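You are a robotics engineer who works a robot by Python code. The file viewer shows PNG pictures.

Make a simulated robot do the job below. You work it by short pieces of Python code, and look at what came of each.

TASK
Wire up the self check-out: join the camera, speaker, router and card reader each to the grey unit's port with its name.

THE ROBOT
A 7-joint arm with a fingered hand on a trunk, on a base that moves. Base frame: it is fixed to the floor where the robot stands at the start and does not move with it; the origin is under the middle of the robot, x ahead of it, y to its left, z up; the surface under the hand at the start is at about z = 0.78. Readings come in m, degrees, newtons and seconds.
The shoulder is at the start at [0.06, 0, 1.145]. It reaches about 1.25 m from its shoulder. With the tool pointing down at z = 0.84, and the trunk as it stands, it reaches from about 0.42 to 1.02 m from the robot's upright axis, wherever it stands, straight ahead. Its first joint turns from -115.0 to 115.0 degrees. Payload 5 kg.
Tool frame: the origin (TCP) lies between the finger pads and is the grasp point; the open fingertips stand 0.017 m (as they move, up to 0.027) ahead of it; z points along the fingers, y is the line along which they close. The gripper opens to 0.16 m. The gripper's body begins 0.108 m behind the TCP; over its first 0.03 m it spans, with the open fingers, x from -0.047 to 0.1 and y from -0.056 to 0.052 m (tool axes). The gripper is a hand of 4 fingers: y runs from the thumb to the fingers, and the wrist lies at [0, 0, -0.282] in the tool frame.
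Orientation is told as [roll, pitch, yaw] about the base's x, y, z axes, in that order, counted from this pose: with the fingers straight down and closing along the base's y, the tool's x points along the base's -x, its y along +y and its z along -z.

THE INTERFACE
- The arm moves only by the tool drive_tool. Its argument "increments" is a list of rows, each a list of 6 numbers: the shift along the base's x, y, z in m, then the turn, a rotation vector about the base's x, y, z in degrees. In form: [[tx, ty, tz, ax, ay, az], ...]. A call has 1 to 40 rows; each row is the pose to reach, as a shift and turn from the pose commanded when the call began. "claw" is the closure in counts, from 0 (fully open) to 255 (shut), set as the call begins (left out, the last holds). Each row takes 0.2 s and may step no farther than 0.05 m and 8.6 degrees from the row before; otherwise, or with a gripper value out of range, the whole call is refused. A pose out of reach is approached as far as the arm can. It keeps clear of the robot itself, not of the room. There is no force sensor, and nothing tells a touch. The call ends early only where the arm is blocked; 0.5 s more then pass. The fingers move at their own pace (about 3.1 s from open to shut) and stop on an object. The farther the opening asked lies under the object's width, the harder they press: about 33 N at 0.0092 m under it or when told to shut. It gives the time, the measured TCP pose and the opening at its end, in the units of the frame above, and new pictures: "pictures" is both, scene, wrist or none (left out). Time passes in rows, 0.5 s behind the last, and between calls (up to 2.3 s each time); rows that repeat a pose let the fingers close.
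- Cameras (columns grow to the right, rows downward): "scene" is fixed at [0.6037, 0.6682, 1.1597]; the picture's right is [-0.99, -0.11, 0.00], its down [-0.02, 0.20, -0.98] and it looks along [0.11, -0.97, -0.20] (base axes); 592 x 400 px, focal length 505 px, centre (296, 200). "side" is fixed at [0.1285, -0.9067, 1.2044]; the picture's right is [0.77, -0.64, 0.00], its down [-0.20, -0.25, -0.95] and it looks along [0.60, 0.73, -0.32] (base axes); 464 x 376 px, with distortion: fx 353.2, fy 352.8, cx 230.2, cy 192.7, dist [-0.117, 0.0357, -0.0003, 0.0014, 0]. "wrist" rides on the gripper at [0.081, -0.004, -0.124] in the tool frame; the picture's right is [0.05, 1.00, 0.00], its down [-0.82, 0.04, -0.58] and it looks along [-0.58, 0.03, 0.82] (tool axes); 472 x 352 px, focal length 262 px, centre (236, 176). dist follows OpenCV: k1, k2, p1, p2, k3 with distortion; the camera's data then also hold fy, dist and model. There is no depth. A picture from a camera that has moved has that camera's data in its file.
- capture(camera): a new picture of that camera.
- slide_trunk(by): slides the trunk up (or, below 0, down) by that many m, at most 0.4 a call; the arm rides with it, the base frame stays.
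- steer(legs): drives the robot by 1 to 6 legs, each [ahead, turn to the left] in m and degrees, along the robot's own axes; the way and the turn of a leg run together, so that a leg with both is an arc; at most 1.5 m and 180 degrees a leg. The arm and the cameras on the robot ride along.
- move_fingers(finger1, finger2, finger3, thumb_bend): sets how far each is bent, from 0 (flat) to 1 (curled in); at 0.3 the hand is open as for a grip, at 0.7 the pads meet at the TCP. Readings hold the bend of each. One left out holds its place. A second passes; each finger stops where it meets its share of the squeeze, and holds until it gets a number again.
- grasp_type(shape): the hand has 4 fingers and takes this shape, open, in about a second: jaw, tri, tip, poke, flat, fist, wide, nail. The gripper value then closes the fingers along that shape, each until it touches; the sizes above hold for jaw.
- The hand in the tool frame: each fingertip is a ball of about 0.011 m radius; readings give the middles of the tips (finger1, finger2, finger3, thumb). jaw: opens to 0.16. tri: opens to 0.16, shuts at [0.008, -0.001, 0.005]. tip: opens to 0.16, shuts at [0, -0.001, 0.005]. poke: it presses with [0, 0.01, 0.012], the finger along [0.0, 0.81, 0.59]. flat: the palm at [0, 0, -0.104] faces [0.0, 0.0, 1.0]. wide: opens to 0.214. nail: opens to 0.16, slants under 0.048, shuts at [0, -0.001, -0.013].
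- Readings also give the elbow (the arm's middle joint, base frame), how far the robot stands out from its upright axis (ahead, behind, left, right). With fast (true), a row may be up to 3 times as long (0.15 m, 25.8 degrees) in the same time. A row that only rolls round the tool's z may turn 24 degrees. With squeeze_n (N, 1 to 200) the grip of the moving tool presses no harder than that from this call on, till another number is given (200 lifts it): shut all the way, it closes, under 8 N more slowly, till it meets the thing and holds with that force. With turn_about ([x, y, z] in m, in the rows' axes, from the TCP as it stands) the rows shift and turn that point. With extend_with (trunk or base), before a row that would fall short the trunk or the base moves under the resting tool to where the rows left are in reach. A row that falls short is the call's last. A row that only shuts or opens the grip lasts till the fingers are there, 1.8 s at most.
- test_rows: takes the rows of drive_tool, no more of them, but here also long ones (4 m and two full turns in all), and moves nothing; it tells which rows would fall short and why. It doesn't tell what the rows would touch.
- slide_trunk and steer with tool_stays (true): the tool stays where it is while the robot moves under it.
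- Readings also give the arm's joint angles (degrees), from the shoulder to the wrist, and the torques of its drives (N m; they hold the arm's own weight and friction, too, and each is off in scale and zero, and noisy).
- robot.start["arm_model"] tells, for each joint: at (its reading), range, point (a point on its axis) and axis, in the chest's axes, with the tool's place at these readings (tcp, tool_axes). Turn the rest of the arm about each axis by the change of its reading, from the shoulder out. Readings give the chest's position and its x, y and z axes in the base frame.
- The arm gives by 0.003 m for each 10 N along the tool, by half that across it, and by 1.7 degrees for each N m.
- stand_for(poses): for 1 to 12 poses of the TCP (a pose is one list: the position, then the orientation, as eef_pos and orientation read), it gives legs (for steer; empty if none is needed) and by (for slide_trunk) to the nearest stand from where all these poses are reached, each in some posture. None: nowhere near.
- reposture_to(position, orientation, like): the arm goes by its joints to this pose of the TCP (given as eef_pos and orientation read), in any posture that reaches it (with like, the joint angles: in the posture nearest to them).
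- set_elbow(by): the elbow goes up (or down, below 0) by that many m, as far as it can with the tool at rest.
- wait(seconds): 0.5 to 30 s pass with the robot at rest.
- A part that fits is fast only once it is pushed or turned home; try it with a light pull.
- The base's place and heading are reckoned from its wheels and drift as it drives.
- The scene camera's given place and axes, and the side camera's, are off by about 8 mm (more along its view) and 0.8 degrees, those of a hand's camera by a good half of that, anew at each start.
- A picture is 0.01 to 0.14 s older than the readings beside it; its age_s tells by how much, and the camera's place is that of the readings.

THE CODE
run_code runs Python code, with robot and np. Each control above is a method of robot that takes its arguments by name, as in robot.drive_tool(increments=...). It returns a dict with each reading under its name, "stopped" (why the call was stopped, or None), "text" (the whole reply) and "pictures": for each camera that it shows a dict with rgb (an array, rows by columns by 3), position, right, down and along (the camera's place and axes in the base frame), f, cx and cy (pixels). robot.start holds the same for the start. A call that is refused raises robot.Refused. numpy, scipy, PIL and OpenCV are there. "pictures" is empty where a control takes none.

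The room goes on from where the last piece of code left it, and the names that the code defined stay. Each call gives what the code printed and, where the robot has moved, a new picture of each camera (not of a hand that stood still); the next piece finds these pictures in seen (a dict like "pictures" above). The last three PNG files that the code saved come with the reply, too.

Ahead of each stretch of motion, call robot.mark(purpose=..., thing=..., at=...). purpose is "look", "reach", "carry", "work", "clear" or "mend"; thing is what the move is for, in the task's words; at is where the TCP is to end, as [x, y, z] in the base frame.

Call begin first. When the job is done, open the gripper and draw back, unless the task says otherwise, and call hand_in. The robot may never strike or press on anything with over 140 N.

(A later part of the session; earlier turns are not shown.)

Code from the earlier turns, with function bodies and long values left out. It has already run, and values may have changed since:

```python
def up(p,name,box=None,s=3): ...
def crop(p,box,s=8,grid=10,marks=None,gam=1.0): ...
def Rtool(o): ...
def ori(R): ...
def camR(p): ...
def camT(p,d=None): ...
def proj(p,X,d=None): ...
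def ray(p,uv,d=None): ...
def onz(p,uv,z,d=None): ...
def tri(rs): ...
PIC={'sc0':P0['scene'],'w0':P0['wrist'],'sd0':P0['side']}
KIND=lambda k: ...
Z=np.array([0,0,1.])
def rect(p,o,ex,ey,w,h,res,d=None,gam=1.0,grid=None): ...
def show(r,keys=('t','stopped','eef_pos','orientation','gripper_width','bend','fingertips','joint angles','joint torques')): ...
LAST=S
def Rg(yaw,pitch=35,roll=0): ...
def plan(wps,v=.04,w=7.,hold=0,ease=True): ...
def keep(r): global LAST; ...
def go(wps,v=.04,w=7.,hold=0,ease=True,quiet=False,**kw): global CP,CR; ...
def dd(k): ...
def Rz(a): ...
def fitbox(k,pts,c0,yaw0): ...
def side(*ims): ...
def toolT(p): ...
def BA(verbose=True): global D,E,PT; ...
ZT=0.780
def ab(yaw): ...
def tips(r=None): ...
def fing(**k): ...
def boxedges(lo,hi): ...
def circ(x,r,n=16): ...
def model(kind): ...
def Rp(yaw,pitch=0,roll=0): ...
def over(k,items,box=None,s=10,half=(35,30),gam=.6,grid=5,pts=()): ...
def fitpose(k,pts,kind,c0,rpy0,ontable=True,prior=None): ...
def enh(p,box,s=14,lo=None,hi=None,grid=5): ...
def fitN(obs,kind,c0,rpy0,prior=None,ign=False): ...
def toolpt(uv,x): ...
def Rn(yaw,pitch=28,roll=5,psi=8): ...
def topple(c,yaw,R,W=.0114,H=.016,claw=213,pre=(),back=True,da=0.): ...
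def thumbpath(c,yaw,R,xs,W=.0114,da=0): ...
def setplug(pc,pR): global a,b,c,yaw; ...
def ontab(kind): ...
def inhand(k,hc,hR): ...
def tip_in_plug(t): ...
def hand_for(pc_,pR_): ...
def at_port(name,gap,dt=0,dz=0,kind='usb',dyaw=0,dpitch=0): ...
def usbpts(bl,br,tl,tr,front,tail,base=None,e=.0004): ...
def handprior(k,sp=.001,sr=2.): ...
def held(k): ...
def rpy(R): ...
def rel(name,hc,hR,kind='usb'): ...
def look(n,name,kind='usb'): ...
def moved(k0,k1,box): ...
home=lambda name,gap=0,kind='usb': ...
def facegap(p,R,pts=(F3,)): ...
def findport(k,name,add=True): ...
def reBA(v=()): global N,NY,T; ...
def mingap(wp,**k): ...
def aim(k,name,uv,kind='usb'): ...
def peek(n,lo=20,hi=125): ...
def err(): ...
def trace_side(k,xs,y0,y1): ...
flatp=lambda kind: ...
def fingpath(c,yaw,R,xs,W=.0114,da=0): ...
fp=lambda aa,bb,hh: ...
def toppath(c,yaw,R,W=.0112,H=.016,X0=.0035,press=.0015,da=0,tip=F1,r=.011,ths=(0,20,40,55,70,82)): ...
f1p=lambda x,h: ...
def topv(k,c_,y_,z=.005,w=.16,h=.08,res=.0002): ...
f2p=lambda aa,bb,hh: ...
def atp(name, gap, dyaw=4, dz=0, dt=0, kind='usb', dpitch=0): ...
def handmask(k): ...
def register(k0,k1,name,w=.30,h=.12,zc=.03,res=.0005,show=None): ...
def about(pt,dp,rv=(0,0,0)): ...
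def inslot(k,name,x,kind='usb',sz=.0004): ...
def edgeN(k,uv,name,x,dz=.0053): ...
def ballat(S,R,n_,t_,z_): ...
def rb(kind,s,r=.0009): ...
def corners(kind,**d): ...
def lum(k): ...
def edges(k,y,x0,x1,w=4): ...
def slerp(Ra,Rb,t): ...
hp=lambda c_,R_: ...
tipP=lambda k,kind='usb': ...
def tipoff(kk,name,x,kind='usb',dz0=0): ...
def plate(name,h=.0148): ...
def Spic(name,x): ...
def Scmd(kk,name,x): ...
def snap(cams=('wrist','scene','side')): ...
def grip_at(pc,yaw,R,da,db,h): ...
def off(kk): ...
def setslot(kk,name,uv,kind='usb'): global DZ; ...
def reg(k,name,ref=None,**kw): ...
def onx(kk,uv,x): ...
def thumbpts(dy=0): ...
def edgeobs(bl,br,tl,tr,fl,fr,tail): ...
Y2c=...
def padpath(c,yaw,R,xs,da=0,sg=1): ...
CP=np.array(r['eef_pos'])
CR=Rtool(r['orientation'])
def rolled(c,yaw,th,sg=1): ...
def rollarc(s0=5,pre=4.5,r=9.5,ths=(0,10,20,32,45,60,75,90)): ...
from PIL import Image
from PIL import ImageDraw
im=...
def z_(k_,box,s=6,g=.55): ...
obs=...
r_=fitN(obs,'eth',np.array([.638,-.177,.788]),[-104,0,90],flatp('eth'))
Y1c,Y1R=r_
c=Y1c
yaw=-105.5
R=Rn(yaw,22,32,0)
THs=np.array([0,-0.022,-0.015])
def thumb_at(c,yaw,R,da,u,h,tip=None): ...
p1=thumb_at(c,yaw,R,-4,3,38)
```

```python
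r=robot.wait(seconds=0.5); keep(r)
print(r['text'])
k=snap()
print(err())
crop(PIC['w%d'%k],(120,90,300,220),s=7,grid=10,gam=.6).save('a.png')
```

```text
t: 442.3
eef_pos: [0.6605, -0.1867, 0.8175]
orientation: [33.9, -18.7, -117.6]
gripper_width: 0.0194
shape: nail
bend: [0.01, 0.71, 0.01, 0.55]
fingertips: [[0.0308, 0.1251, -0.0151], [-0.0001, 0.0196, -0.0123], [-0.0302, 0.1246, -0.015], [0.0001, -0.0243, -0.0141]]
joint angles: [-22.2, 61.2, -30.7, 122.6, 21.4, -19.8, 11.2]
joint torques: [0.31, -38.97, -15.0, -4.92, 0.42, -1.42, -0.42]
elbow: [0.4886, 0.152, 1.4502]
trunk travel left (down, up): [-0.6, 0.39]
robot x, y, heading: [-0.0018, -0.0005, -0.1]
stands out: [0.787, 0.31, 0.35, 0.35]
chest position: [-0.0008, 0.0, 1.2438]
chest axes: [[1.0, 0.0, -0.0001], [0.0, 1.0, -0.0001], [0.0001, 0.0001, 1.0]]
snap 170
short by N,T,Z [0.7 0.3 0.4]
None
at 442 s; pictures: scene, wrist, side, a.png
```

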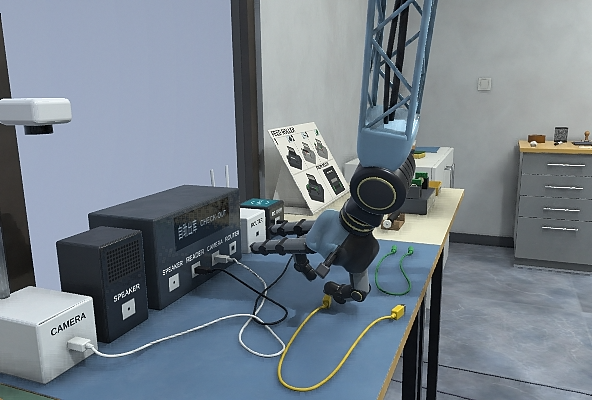

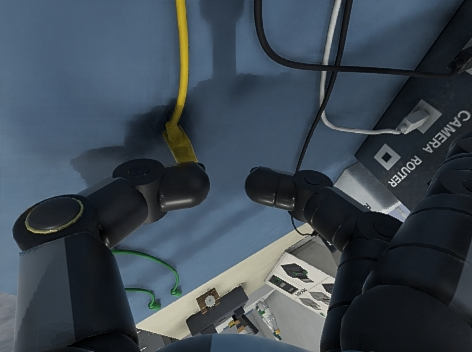

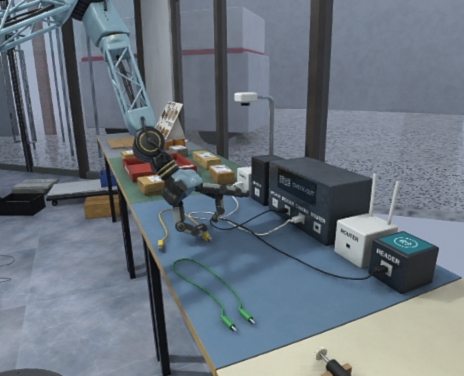

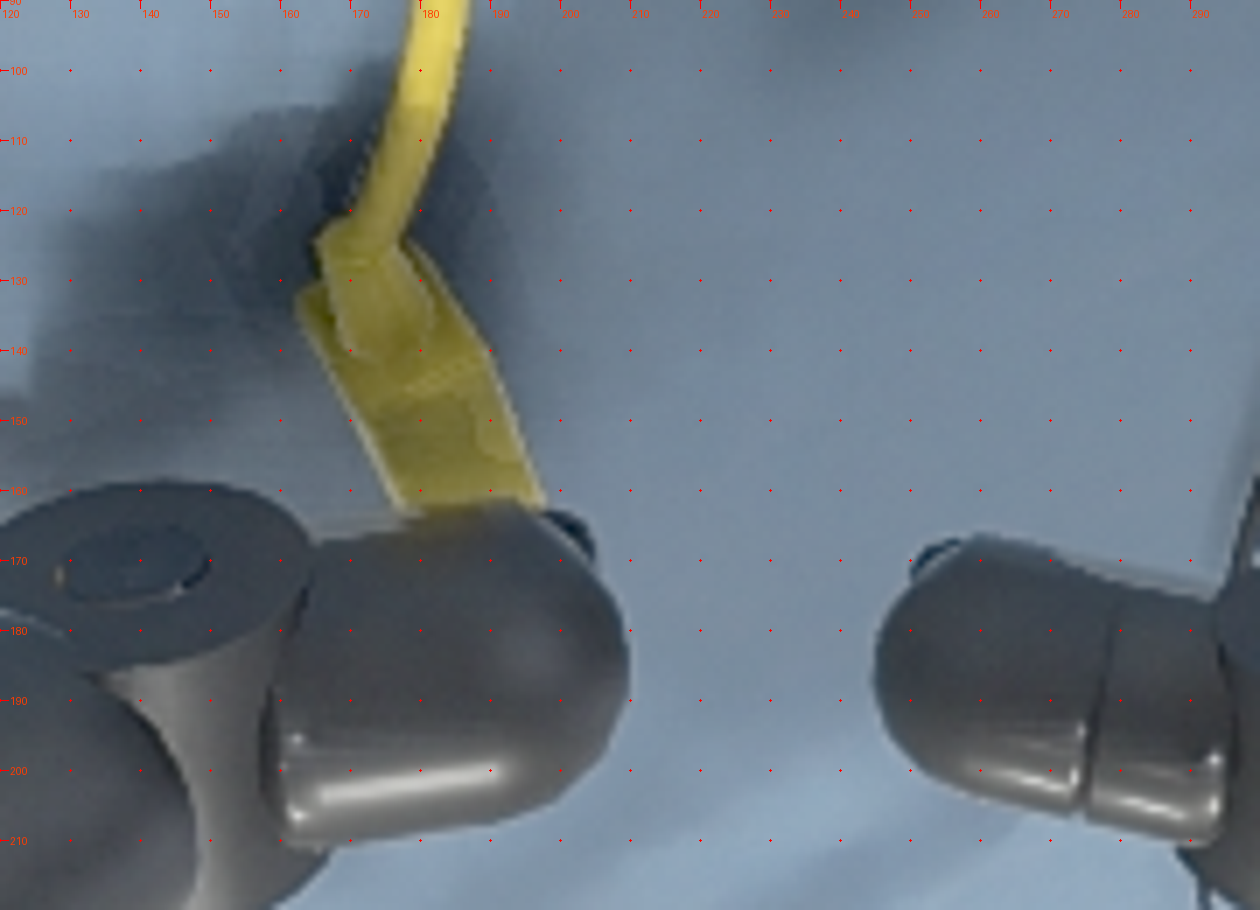

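```python
obs={'w170':{('p',-0.0131,-0.0076,0.0056):(162.3,132.5),('p',-0.0135,0.008,0.0056):(172.3,148.0),('p',-0.0135,0.008,-0.0056):(190.0,140.5),('p',-0.0225,0,0):(172,125.5)}}
r2=fitN(obs,'eth',Y1c,[-105,0,90],flatp('eth'))
print(onx(170,(139.5,170.5),0.011), onx(170,(50,214),0.013), onx(170,(203,167),0.004), onx(170,(252,169),0.004))
im=over(170,[('eth',Y1c,Y1R),('eth',r2[0],r2[1])],box=(140,100,230,200),s=10)
print(im)
```

```text
[   0.6439   -0.184     0.7882 -100.2333   -1.1744   89.7464] sd [0.5 0.4 0.4 1.7 1.  0.8] [-0.2 -1.4  0.3  1.8  0.2  0.2 -0.1 -0.5 -0.2  1.   0.2]
Traceback (most recent call last):
  File "code257", line 3, in <module>
    print(onx(170,(139.5,170.5),0.011), onx(170,(50,214),0.013), onx(170,(203,167),0.004), onx(170,(252,169),0.004))
          ~~~^^^^^^^^^^^^^^^^^^^^^^^^^
  File "code228", line 2, in onx
    c_,v_=ray(PIC[kk],uv,dd(kk));Rt,pt=toolT(PIC[kk]);c_=Rt.T@(c_-pt);v_=Rt.T@v_
              ~~~^^^^
KeyError: 170
at 442 s; pictures: none, as the robot has not moved
```

```python
print(onx('w170',(139.5,170.5),0.011), onx('w170',(50,214),0.013), onx('w170',(203,167),0.004), onx('w170',(252,169),0.004))
im=over('w170',[('eth',Y1c,Y1R),('eth',r2[0],r2[1])],box=(140,100,230,200),s=10)
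print(type(im))
if im is not None: im.save('a.png')
i1=crop(PIC['sc168'],(300,280,360,330),s=12);i2=crop(PIC['sc170'],(300,280,360,330),s=12)
sh=Image.new('RGB',(1440,600));sh.paste(i1,(0,0));sh.paste(i2,(720,0));sh.save('b.png')
i1=crop(PIC['sd168'],(180,215,230,255),s=14);i2=crop(PIC['sd170'],(180,215,230,255),s=14)
sh=Image.new('RGB',(1400,560));sh.paste(i1,(0,0));sh.paste(i2,(700,0));sh.save('c.png')
```

```text
[ 0.011  -0.0477 -0.0173] [ 0.013  -0.0719 -0.0537] [ 0.004  -0.0165 -0.0004] [ 0.004   0.0127 -0.0002]
<class 'PIL.Image.Image'>
at 442 s; pictures: a.png, b.png, c.png
```

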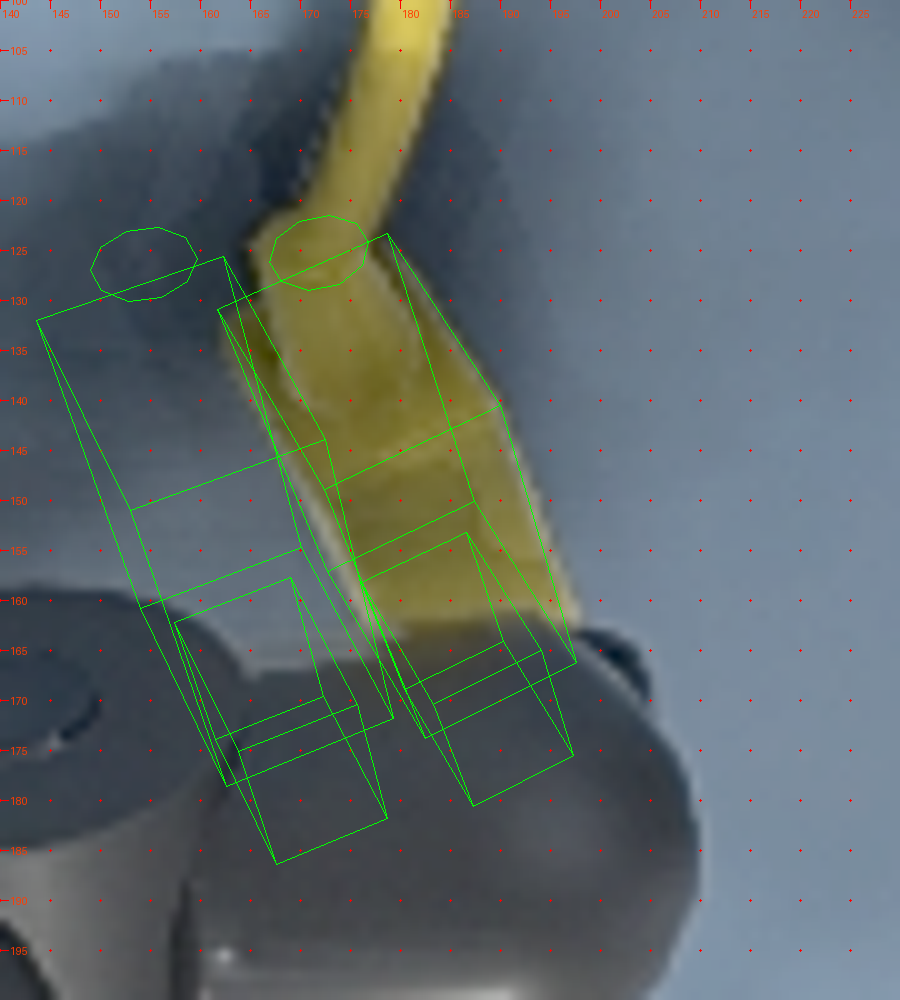

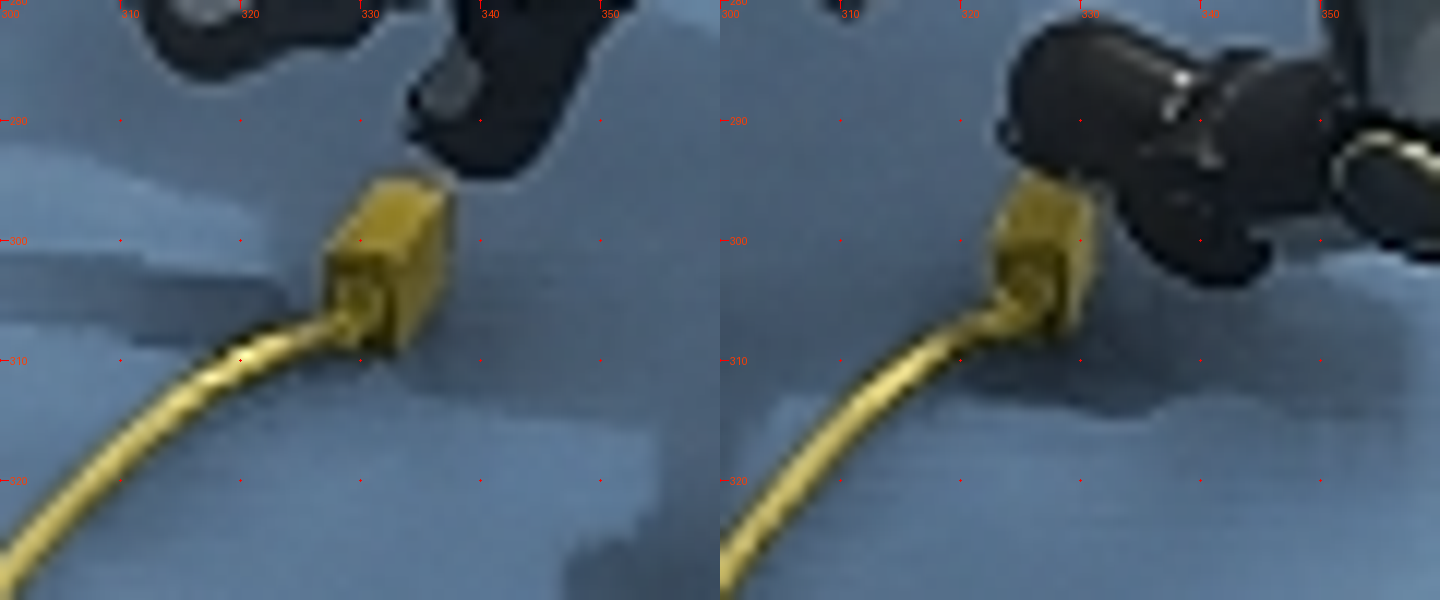

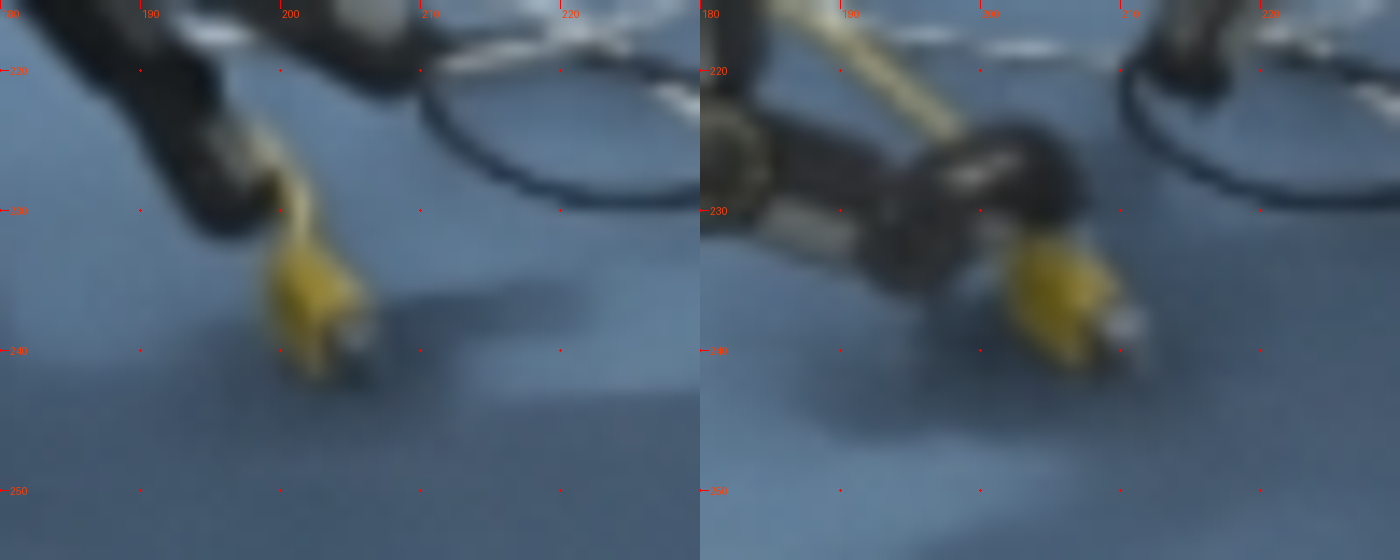

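```python
Y1c,Y1R=r2
c=Y1c; yaw=-101.0; a,b=ab(yaw)
R=Rn(yaw,22,32,0)
JT=np.array([0,-0.0445,-0.0185])
print(np.round(rollarc(s0=4,pre=2.5,r=12.5),1))
def jp(x,h,da=-4,R_=None): return thumb_at(c,yaw,R if R_ is None else R_,da,x-5.6,h,JT)
robot.mark(purpose='work',thing='yellow router cable plug (turn it flat)',at=[float(x) for x in jp(4,27)])
go([(jp(-16,37),R),(jp(4,36),R),(jp(4,27.0),R)],v=[.03,.03,.01],w=10,claw=235,hold=1)
print(LAST['fingertips'],LAST['gripper_width'],LAST['joint torques'])
k=snap()
crop(PIC['w%d'%k],(100,90,300,220),s=7,grid=10,gam=.6).save('a.png')
i1=crop(PIC['sc%d'%k],(295,270,355,320),s=12);i2=crop(PIC['sd%d'%k],(185,212,235,254),s=14)
sh=Image.new('RGB',(1420,600));sh.paste(i1,(0,0));sh.paste(i2,(720,0));sh.save('b.png')
```

```text
[[  4.   26. ]
 [  1.1  26.6]
 [ -1.9  27.1]
 [ -5.8  27.5]
 [-10.1  27.1]
 [-14.9  25.5]
 [-19.1  22.8]
 [-22.5  19. ]]
{'t': 443.6, 'stopped': None, 'eef_pos': [0.686, -0.1957, 0.8158], 'orientation': [33.8, -18.8, -113.3], 'gripper_width': 0.012, 'bend': [0.01, 0.72, 0.02, 0.58], 'fingertips': [[0.0308, 0.1251, -0.0151], [0.0001, 0.0167, -0.0115], [-0.0304, 0.1229, -0.013], [-0.0001, -0.0186, -0.0148]], 'joint angles': [-19.1, 61.2, -29.6, 119.9, 17.0, -20.3, 9.3], 'joint torques': [0.87, -39.01, -13.76, -4.65, 0.21, -1.31, -0.44]}
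rows 5 err mm [-1.8 -0.2 -0.2] deg [-0.19  0.26 -0.27]
[[0.0308, 0.1251, -0.0151], [0.0001, 0.0167, -0.0115], [-0.0304, 0.1229, -0.013], [-0.0001, -0.0186, -0.0148]] 0.012 [0.87, -39.01, -13.76, -4.65, 0.21, -1.31, -0.44]
snap 171
at 444 s; pictures: scene, wrist, side, a.png, b.png
```

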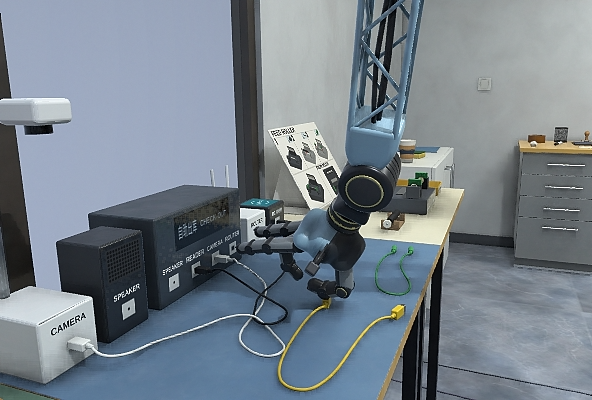

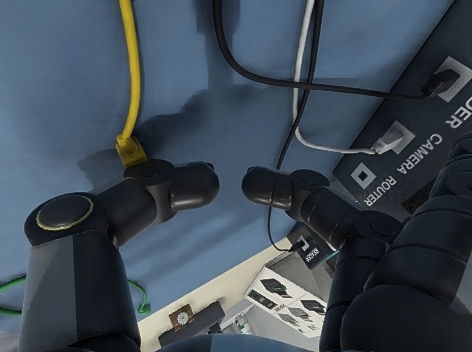

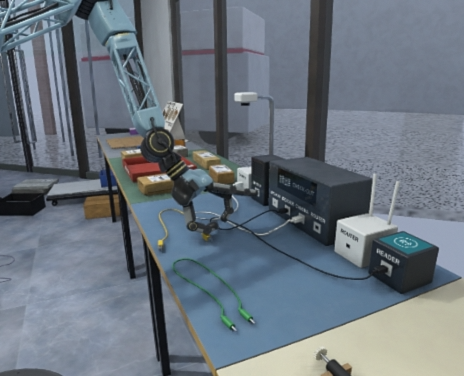

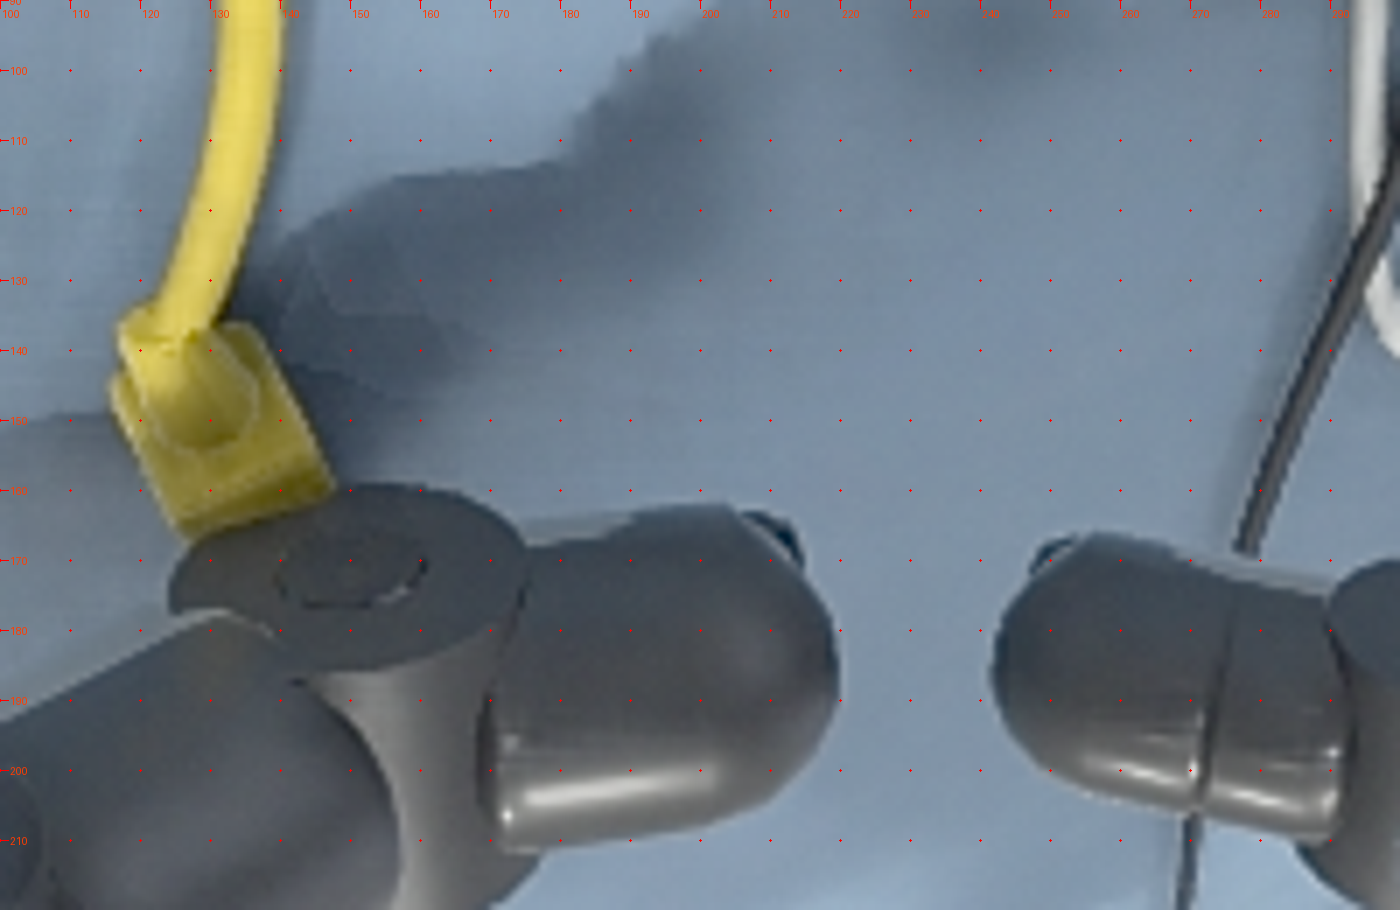

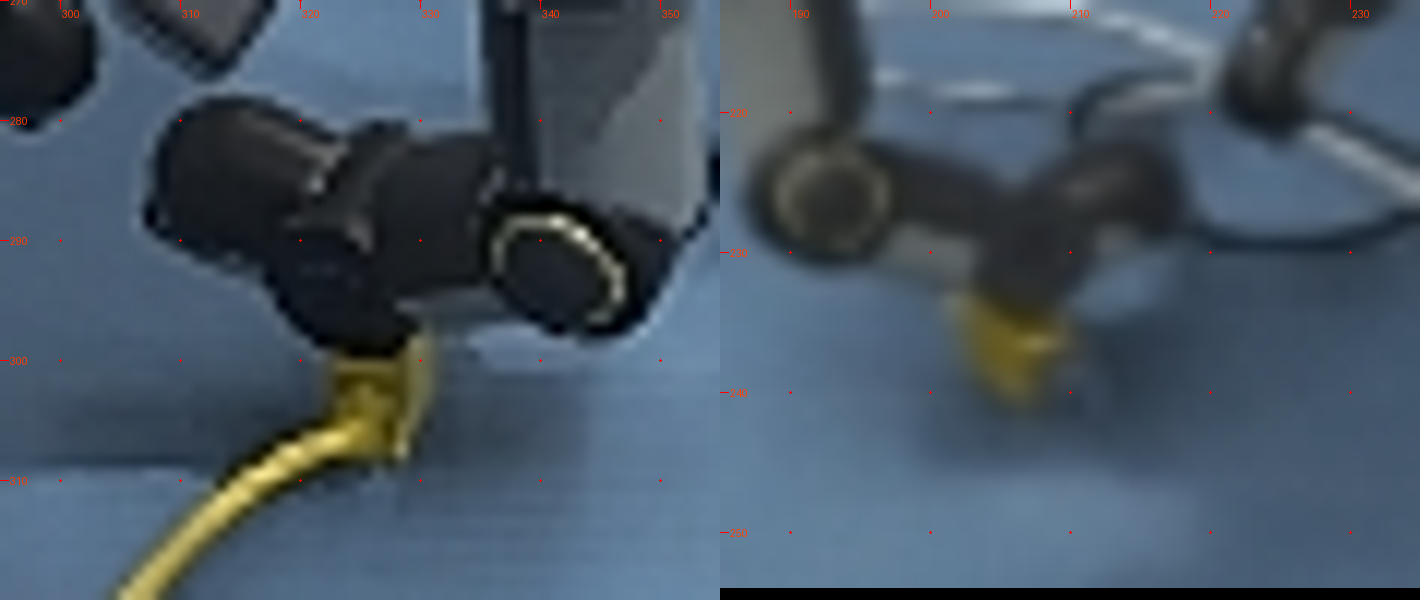

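```python
JT=np.array([0,-0.0423,-0.019])
go([(jp(4.5,25.0),R)],v=.008,hold=0)
print(LAST['fingertips'],LAST['joint torques'])
tp=np.array(LAST['eef_pos'])+Rtool(LAST)@JT if False else None
err()
```

```text
{'t': 445.1, 'stopped': None, 'eef_pos': [0.686, -0.1944, 0.8152], 'orientation': [33.4, -18.8, -113.1], 'gripper_width': 0.0117, 'bend': [0.01, 0.72, 0.02, 0.58], 'fingertips': [[0.0308, 0.1251, -0.0151], [0.0001, 0.0167, -0.0115], [-0.0304, 0.1229, -0.013], [-0.0003, -0.0174, -0.0139]], 'joint angles': [-19.0, 61.3, -29.5, 119.8, 16.9, -20.3, 9.3], 'joint torques': [0.92, -35.37, -10.76, -3.53, -0.03, -0.45, -0.35]}
rows 1 err mm [-0.6  1.   2.7] deg [-0.04  0.61 -0.2 ]
[[0.0308, 0.1251, -0.0151], [0.0001, 0.0167, -0.0115], [-0.0304, 0.1229, -0.013], [-0.0003, -0.0174, -0.0139]] [0.92, -35.37, -10.76, -3.53, -0.03, -0.45, -0.35]
short by N,T,Z [ 0.9 -0.8 -2.7]
at 445 s; pictures: scene, wrist, side
```

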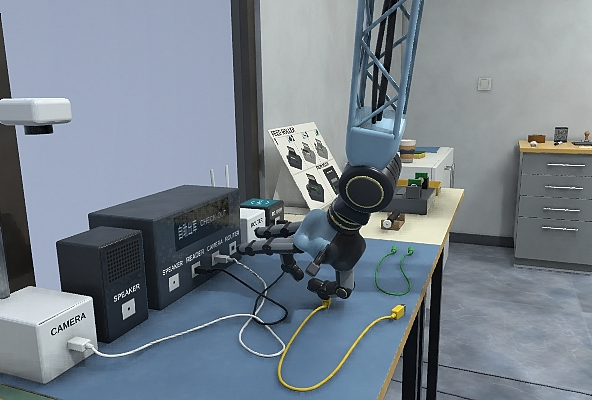

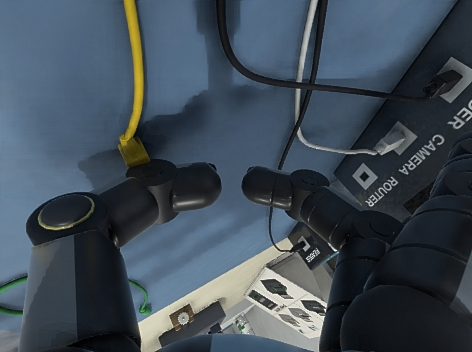

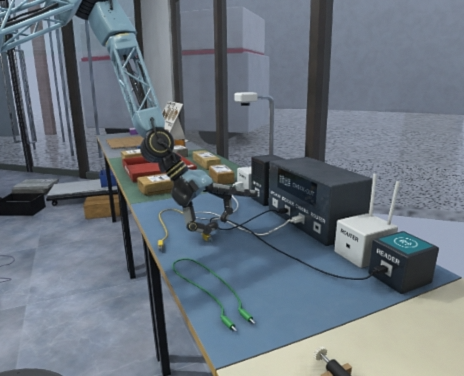

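```python
def jointroll(r=12.3,s0=4.5):
    out=[]
    for th,pre in [(12,2.6),(24,2.6)]:
        t=np.radians(th); s=s0+r*t
        x=s*np.cos(t)-(16+r)*np.sin(t); h=s*np.sin(t)+(16+r)*np.cos(t)
        out.append((x,h-pre,32))
    for th,pre,ro in [(36,2.4,29),(48,2.2,25),(60,2,21),(72,1.6,16),(82,1.0,12),(90,0.3,8)]:
        t=np.radians(35-th); be=np.radians(ro-8)
        x=19.53*np.sin(t)-r*np.sin(be)-1.5*np.cos(be); h=19.53*np.cos(t)+r*np.cos(be)-1.5*np.sin(be)
        out.append((x,h-pre,ro))
    return out
JR=jointroll(); print(np.round(JR,1))
wps=[(jp(x,h,R_=Rn(yaw,22,ro,0)),Rn(yaw,22,ro,0)) for x,h,ro in JR]
go(wps,v=.006,w=4,ease=False,hold=1)
print(LAST['fingertips'],LAST['joint torques']); err()
k=snap()
crop(PIC['w%d'%k],(100,90,300,220),s=7,grid=10,gam=.6).save('a.png')
i1=crop(PIC['sc%d'%k],(300,270,360,320),s=12);i2=crop(PIC['sd%d'%k],(180,212,230,254),s=14)
sh=Image.new('RGB',(1420,600));sh.paste(i1,(0,0));sh.paste(i2,(720,0));sh.save('b.png')
```

```text
[[  1.   26.6  32. ]
 [ -2.7  27.2  32. ]
 [ -6.1  28.1  29. ]
 [ -9.4  28.2  25. ]
 [-12.5  27.3  21. ]
 [-15.   26.   16. ]
 [-16.6  24.5  12. ]
 [-17.5  23.2   8. ]]
{'t': 447.4, 'stopped': None, 'eef_pos': [0.6633, -0.1932, 0.7954], 'orientation': [7.9, -21.6, -103.8], 'gripper_width': 0.0128, 'bend': [0.01, 0.72, 0.02, 0.88], 'fingertips': [[0.0308, 0.1251, -0.0151], [0.0001, 0.0167, -0.0115], [-0.0304, 0.1229, -0.013], [-0.0004, -0.0161, -0.0172]], 'joint angles': [-15.5, 61.0, -28.9, 109.3, 10.7, 10.8, 2.9], 'joint torques': [-0.14, -35.18, -9.38, -4.89, 0.26, -0.06, -0.33]}
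rows 9 err mm [-0.9 -2.1  3.8] deg [0.33 0.61 0.15]
[[0.0308, 0.1251, -0.0151], [0.0001, 0.0167, -0.0115], [-0.0304, 0.1229, -0.013], [-0.0004, -0.0161, -0.0172]] [-0.14, -35.18, -9.38, -4.89, 0.26, -0.06, -0.33]
short by N,T,Z [ 0.3  2.3 -3.8]
snap 172
at 447 s; pictures: scene, wrist, side, a.png, b.png
```

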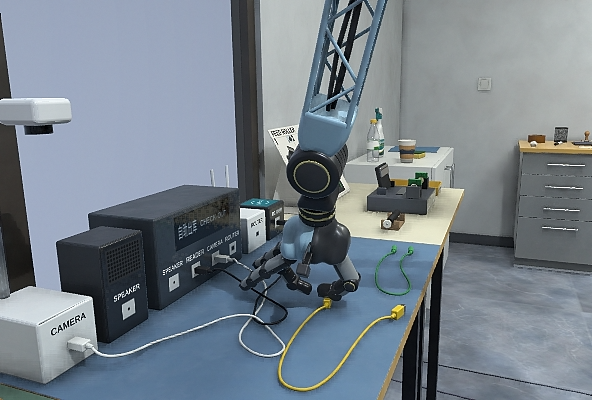

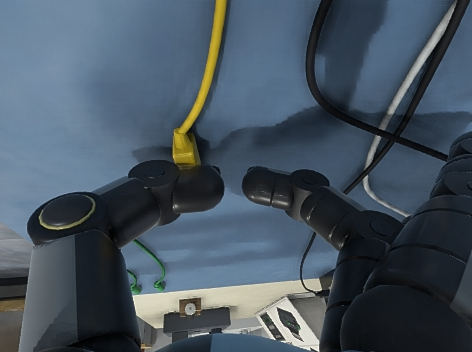

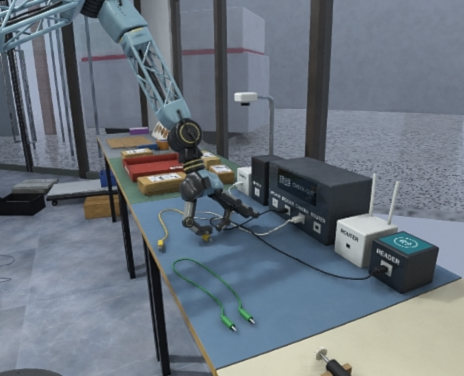

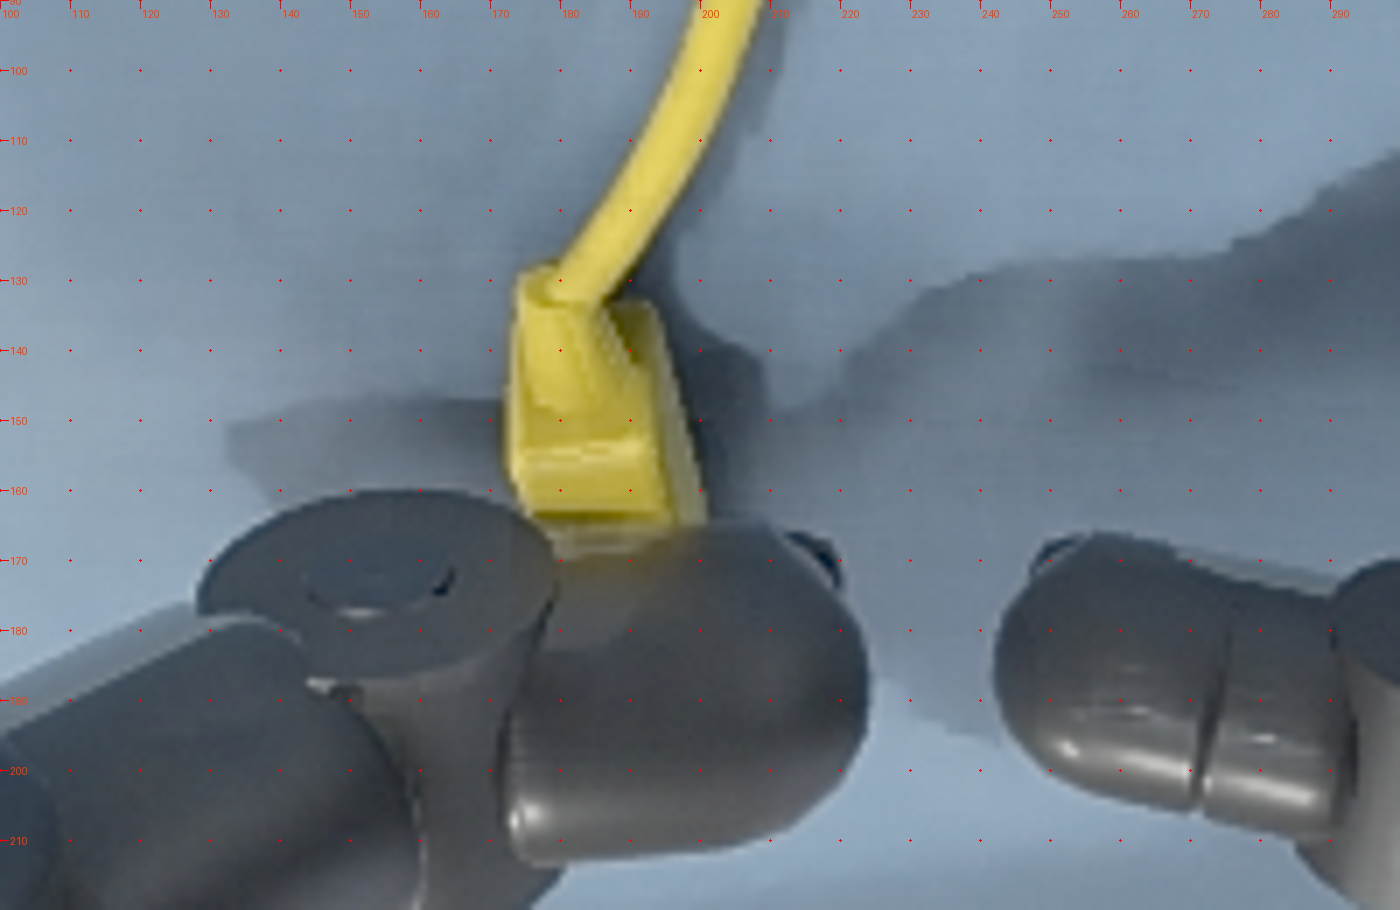

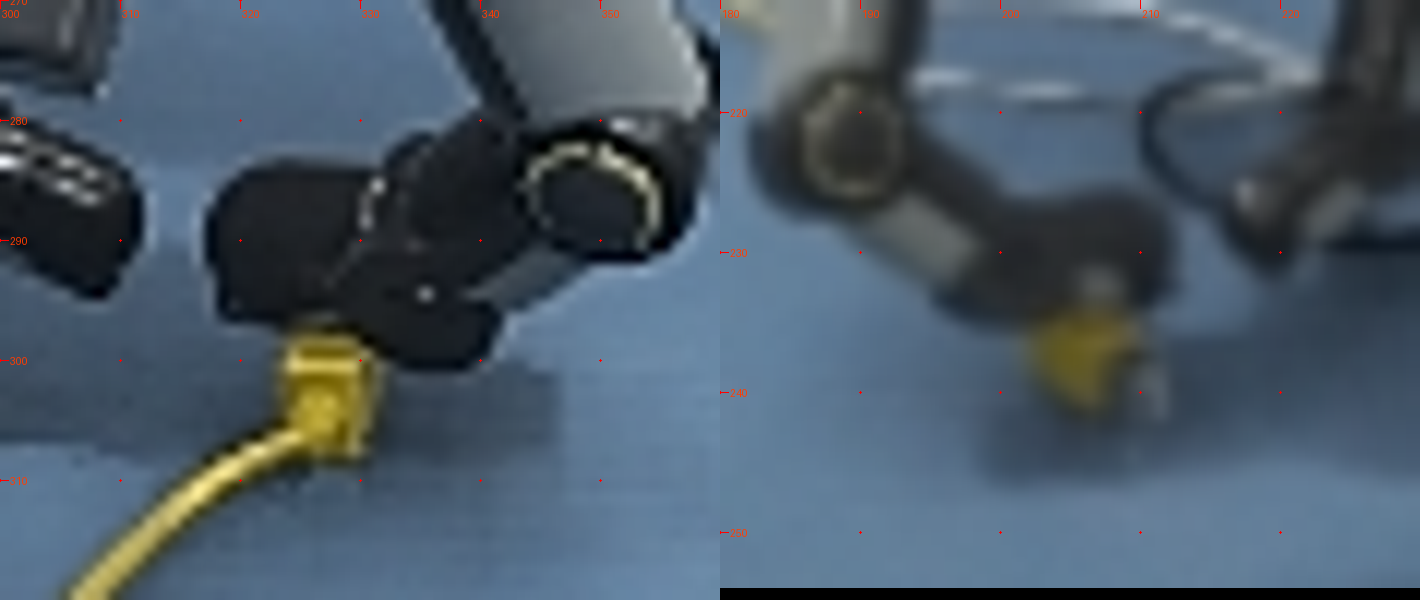

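```python
print('w4 finger ball',onx('w4',(270,167.5),0),'joint',onx('w4',(309.3,171.7),0.010))
print('w4 thumb ball',onx('w4',(189.3,164.2),0),'joint',onx('w4',(160.2,166.3),0.0115))
print('w172 finger ball',onx('w172',(261,186),0),'joint',onx('w172',(309,180),0.010))
print('w168 finger joint',onx('w168',(391,183),0.010),'thumb joint',onx('w168',(63,167),0.0115))
sh=Image.new('RGB',(1416,1408))
for i,k_ in enumerate([155,157,159,161,163,165,34,17,76,105,125,126]):
    im=Image.fromarray(((PIC['w%d'%k_]['rgb']/255.)**.6*255).astype('uint8')); ImageDraw.Draw(im).text((2,2),str(k_),fill=(255,0,0))
    sh.paste(im,((i%3)*472,(i//3)*352))
sh.save('a.png')
```

```text
w4 finger ball [0.     0.025  0.0086] joint [ 0.01    0.0438 -0.0097]
w4 thumb ball [ 0.     -0.0261  0.0082] joint [ 0.0115 -0.0379 -0.0132]
w172 finger ball [ 0.      0.0176 -0.0115] joint [ 0.01    0.0417 -0.0178]
w168 finger joint [ 0.01    0.0866 -0.0173] thumb joint [ 0.0115 -0.0864 -0.0179]
at 447 s; pictures: a.png
```

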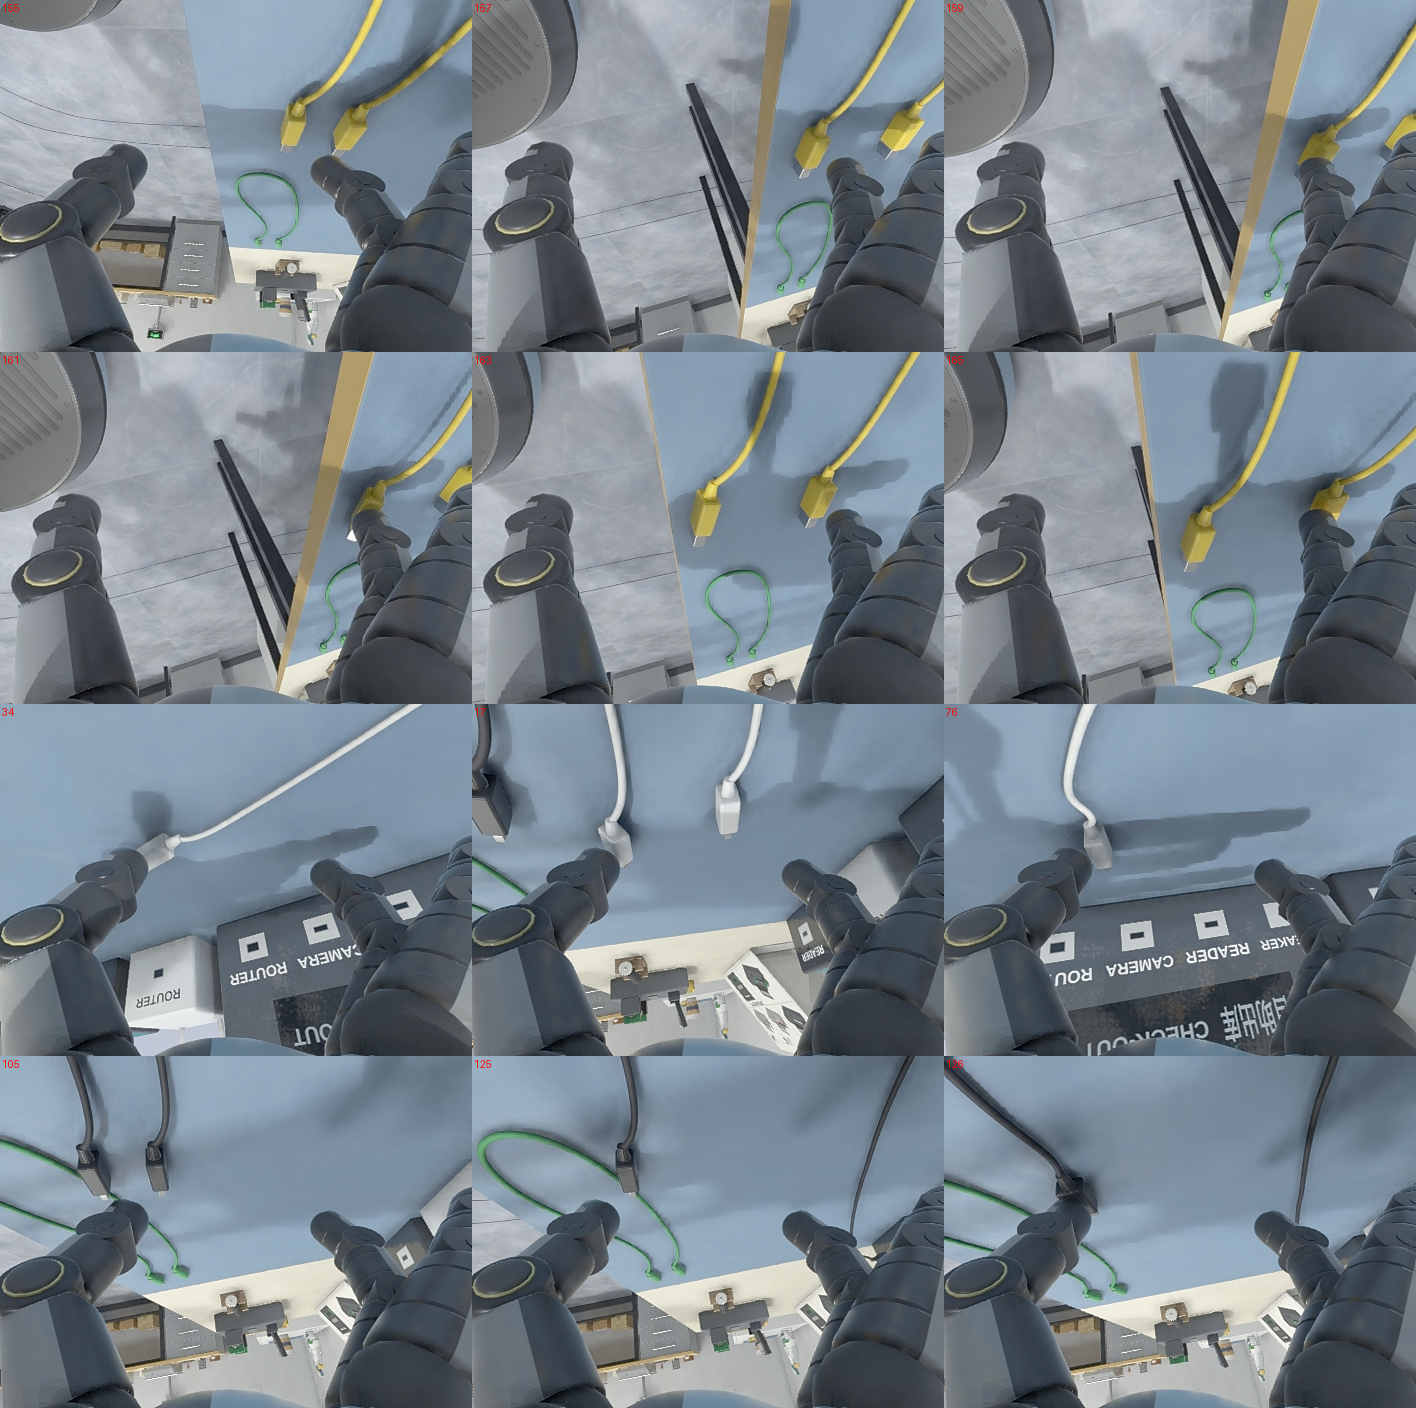

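```python
obs={'w172':{('p',-0.0131,-0.0076,-0.0056):(193,133.5),('p',-0.0135,0.008,0.0056):(172,155.5),('p',-0.0135,0.008,-0.0056):(193.5,153.5),('p',-0.0225,0,0):(180.5,131.5)}}
r2=fitN(obs,'eth',Y1c,[-101,0,90],flatp('eth'))
Y1c,Y1R=r2; c=Y1c; yaw=-101.0; a,b=ab(yaw)
Rr=Rn(yaw,12,-4,0)
FG={}
def rec(cl):
    k=snap(['wrist']); FG[cl]=(np.array(LAST['fingertips']),k,LAST['gripper_width']); print(cl,LAST['fingertips'][1],LAST['fingertips'][3],LAST['gripper_width'])
pe=thumb_at(c,yaw,Rr,-3,0,42,np.array([0,.0843,.006]))
print(CP,pe)
robot.mark(purpose='mend',thing='yellow router cable plug (turn it flat)',at=[float(x) for x in pe])
p0=CP.copy(); R0_=CR.copy(); top=p0+Z*.036
go([(top,R0_)],v=.05,claw=202,quiet=True); rec(202)
go([(top+(pe-top)*.15,slerp(R0_,Rr,.15))],v=.03,claw=188,quiet=True); rec(188)
go([(top+(pe-top)*.3,slerp(R0_,Rr,.3))],v=.03,claw=172,quiet=True); rec(172)
go([(top+(pe-top)*.55,slerp(R0_,Rr,.55))],v=.03,claw=125,quiet=True); rec(125)
go([(pe,Rr)],v=.025,claw=20,quiet=True); rec(20)
```

```text
[   0.6409   -0.1809    0.7882 -100.1809   -0.9898   89.9346] sd [0.5 0.4 0.4 1.6 1.  0.8] [-0.1 -1.   0.1 -0.3 -0.   1.  -0.   0.3 -0.1  0.9  0.1]
[ 0.6642 -0.1911  0.7916] [ 0.5596 -0.1608  0.8337]
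snap 173
202 [-0.0004, 0.0266, -0.0119] [0.0003, -0.0328, -0.0116] 0.0419
snap 174
188 [0.0006, 0.0313, -0.0101] [0.0008, -0.0339, -0.0138] 0.0396
snap 175
172 [0.0001, 0.0358, -0.0096] [-0.0007, -0.0391, -0.0111] 0.051
snap 176
125 [0.0009, 0.0516, 0.0058] [0.0001, -0.0532, 0.005] 0.0958
snap 177
20 [-0.0003, 0.0742, 0.0064] [-0.0007, -0.0752, 0.0041] 0.1186
at 452 s; pictures: scene, wrist, side
```

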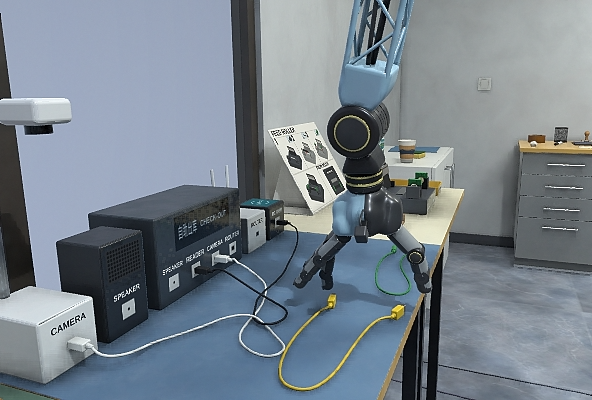

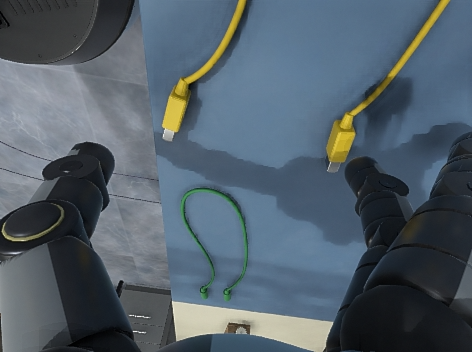

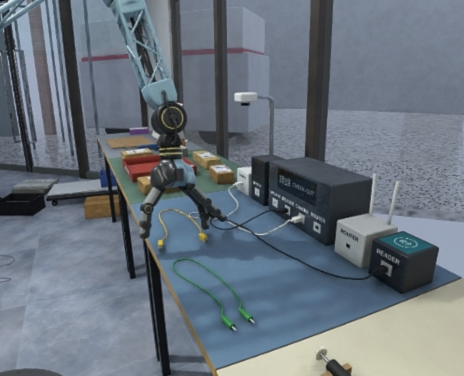

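```python
k=snap(['wrist'])
sh=Image.new('RGB',(1500,1260))
for i,(k_,x0) in enumerate([(173,255),(175,265),(176,290),(155,305),(177,320),(k,335)]):
    sh.paste(crop(PIC['w%d'%k_],(x0,135,x0+100,205),s=6,grid=10,gam=.5),((i%2)*620,(i//2)*420))
sh.save('a.png')
crop(PIC['w%d'%k],(310,100,380,180),s=12,grid=5,gam=.7).save('b.png')
```

```text
snap 178
at 452 s; pictures: a.png, b.png
```

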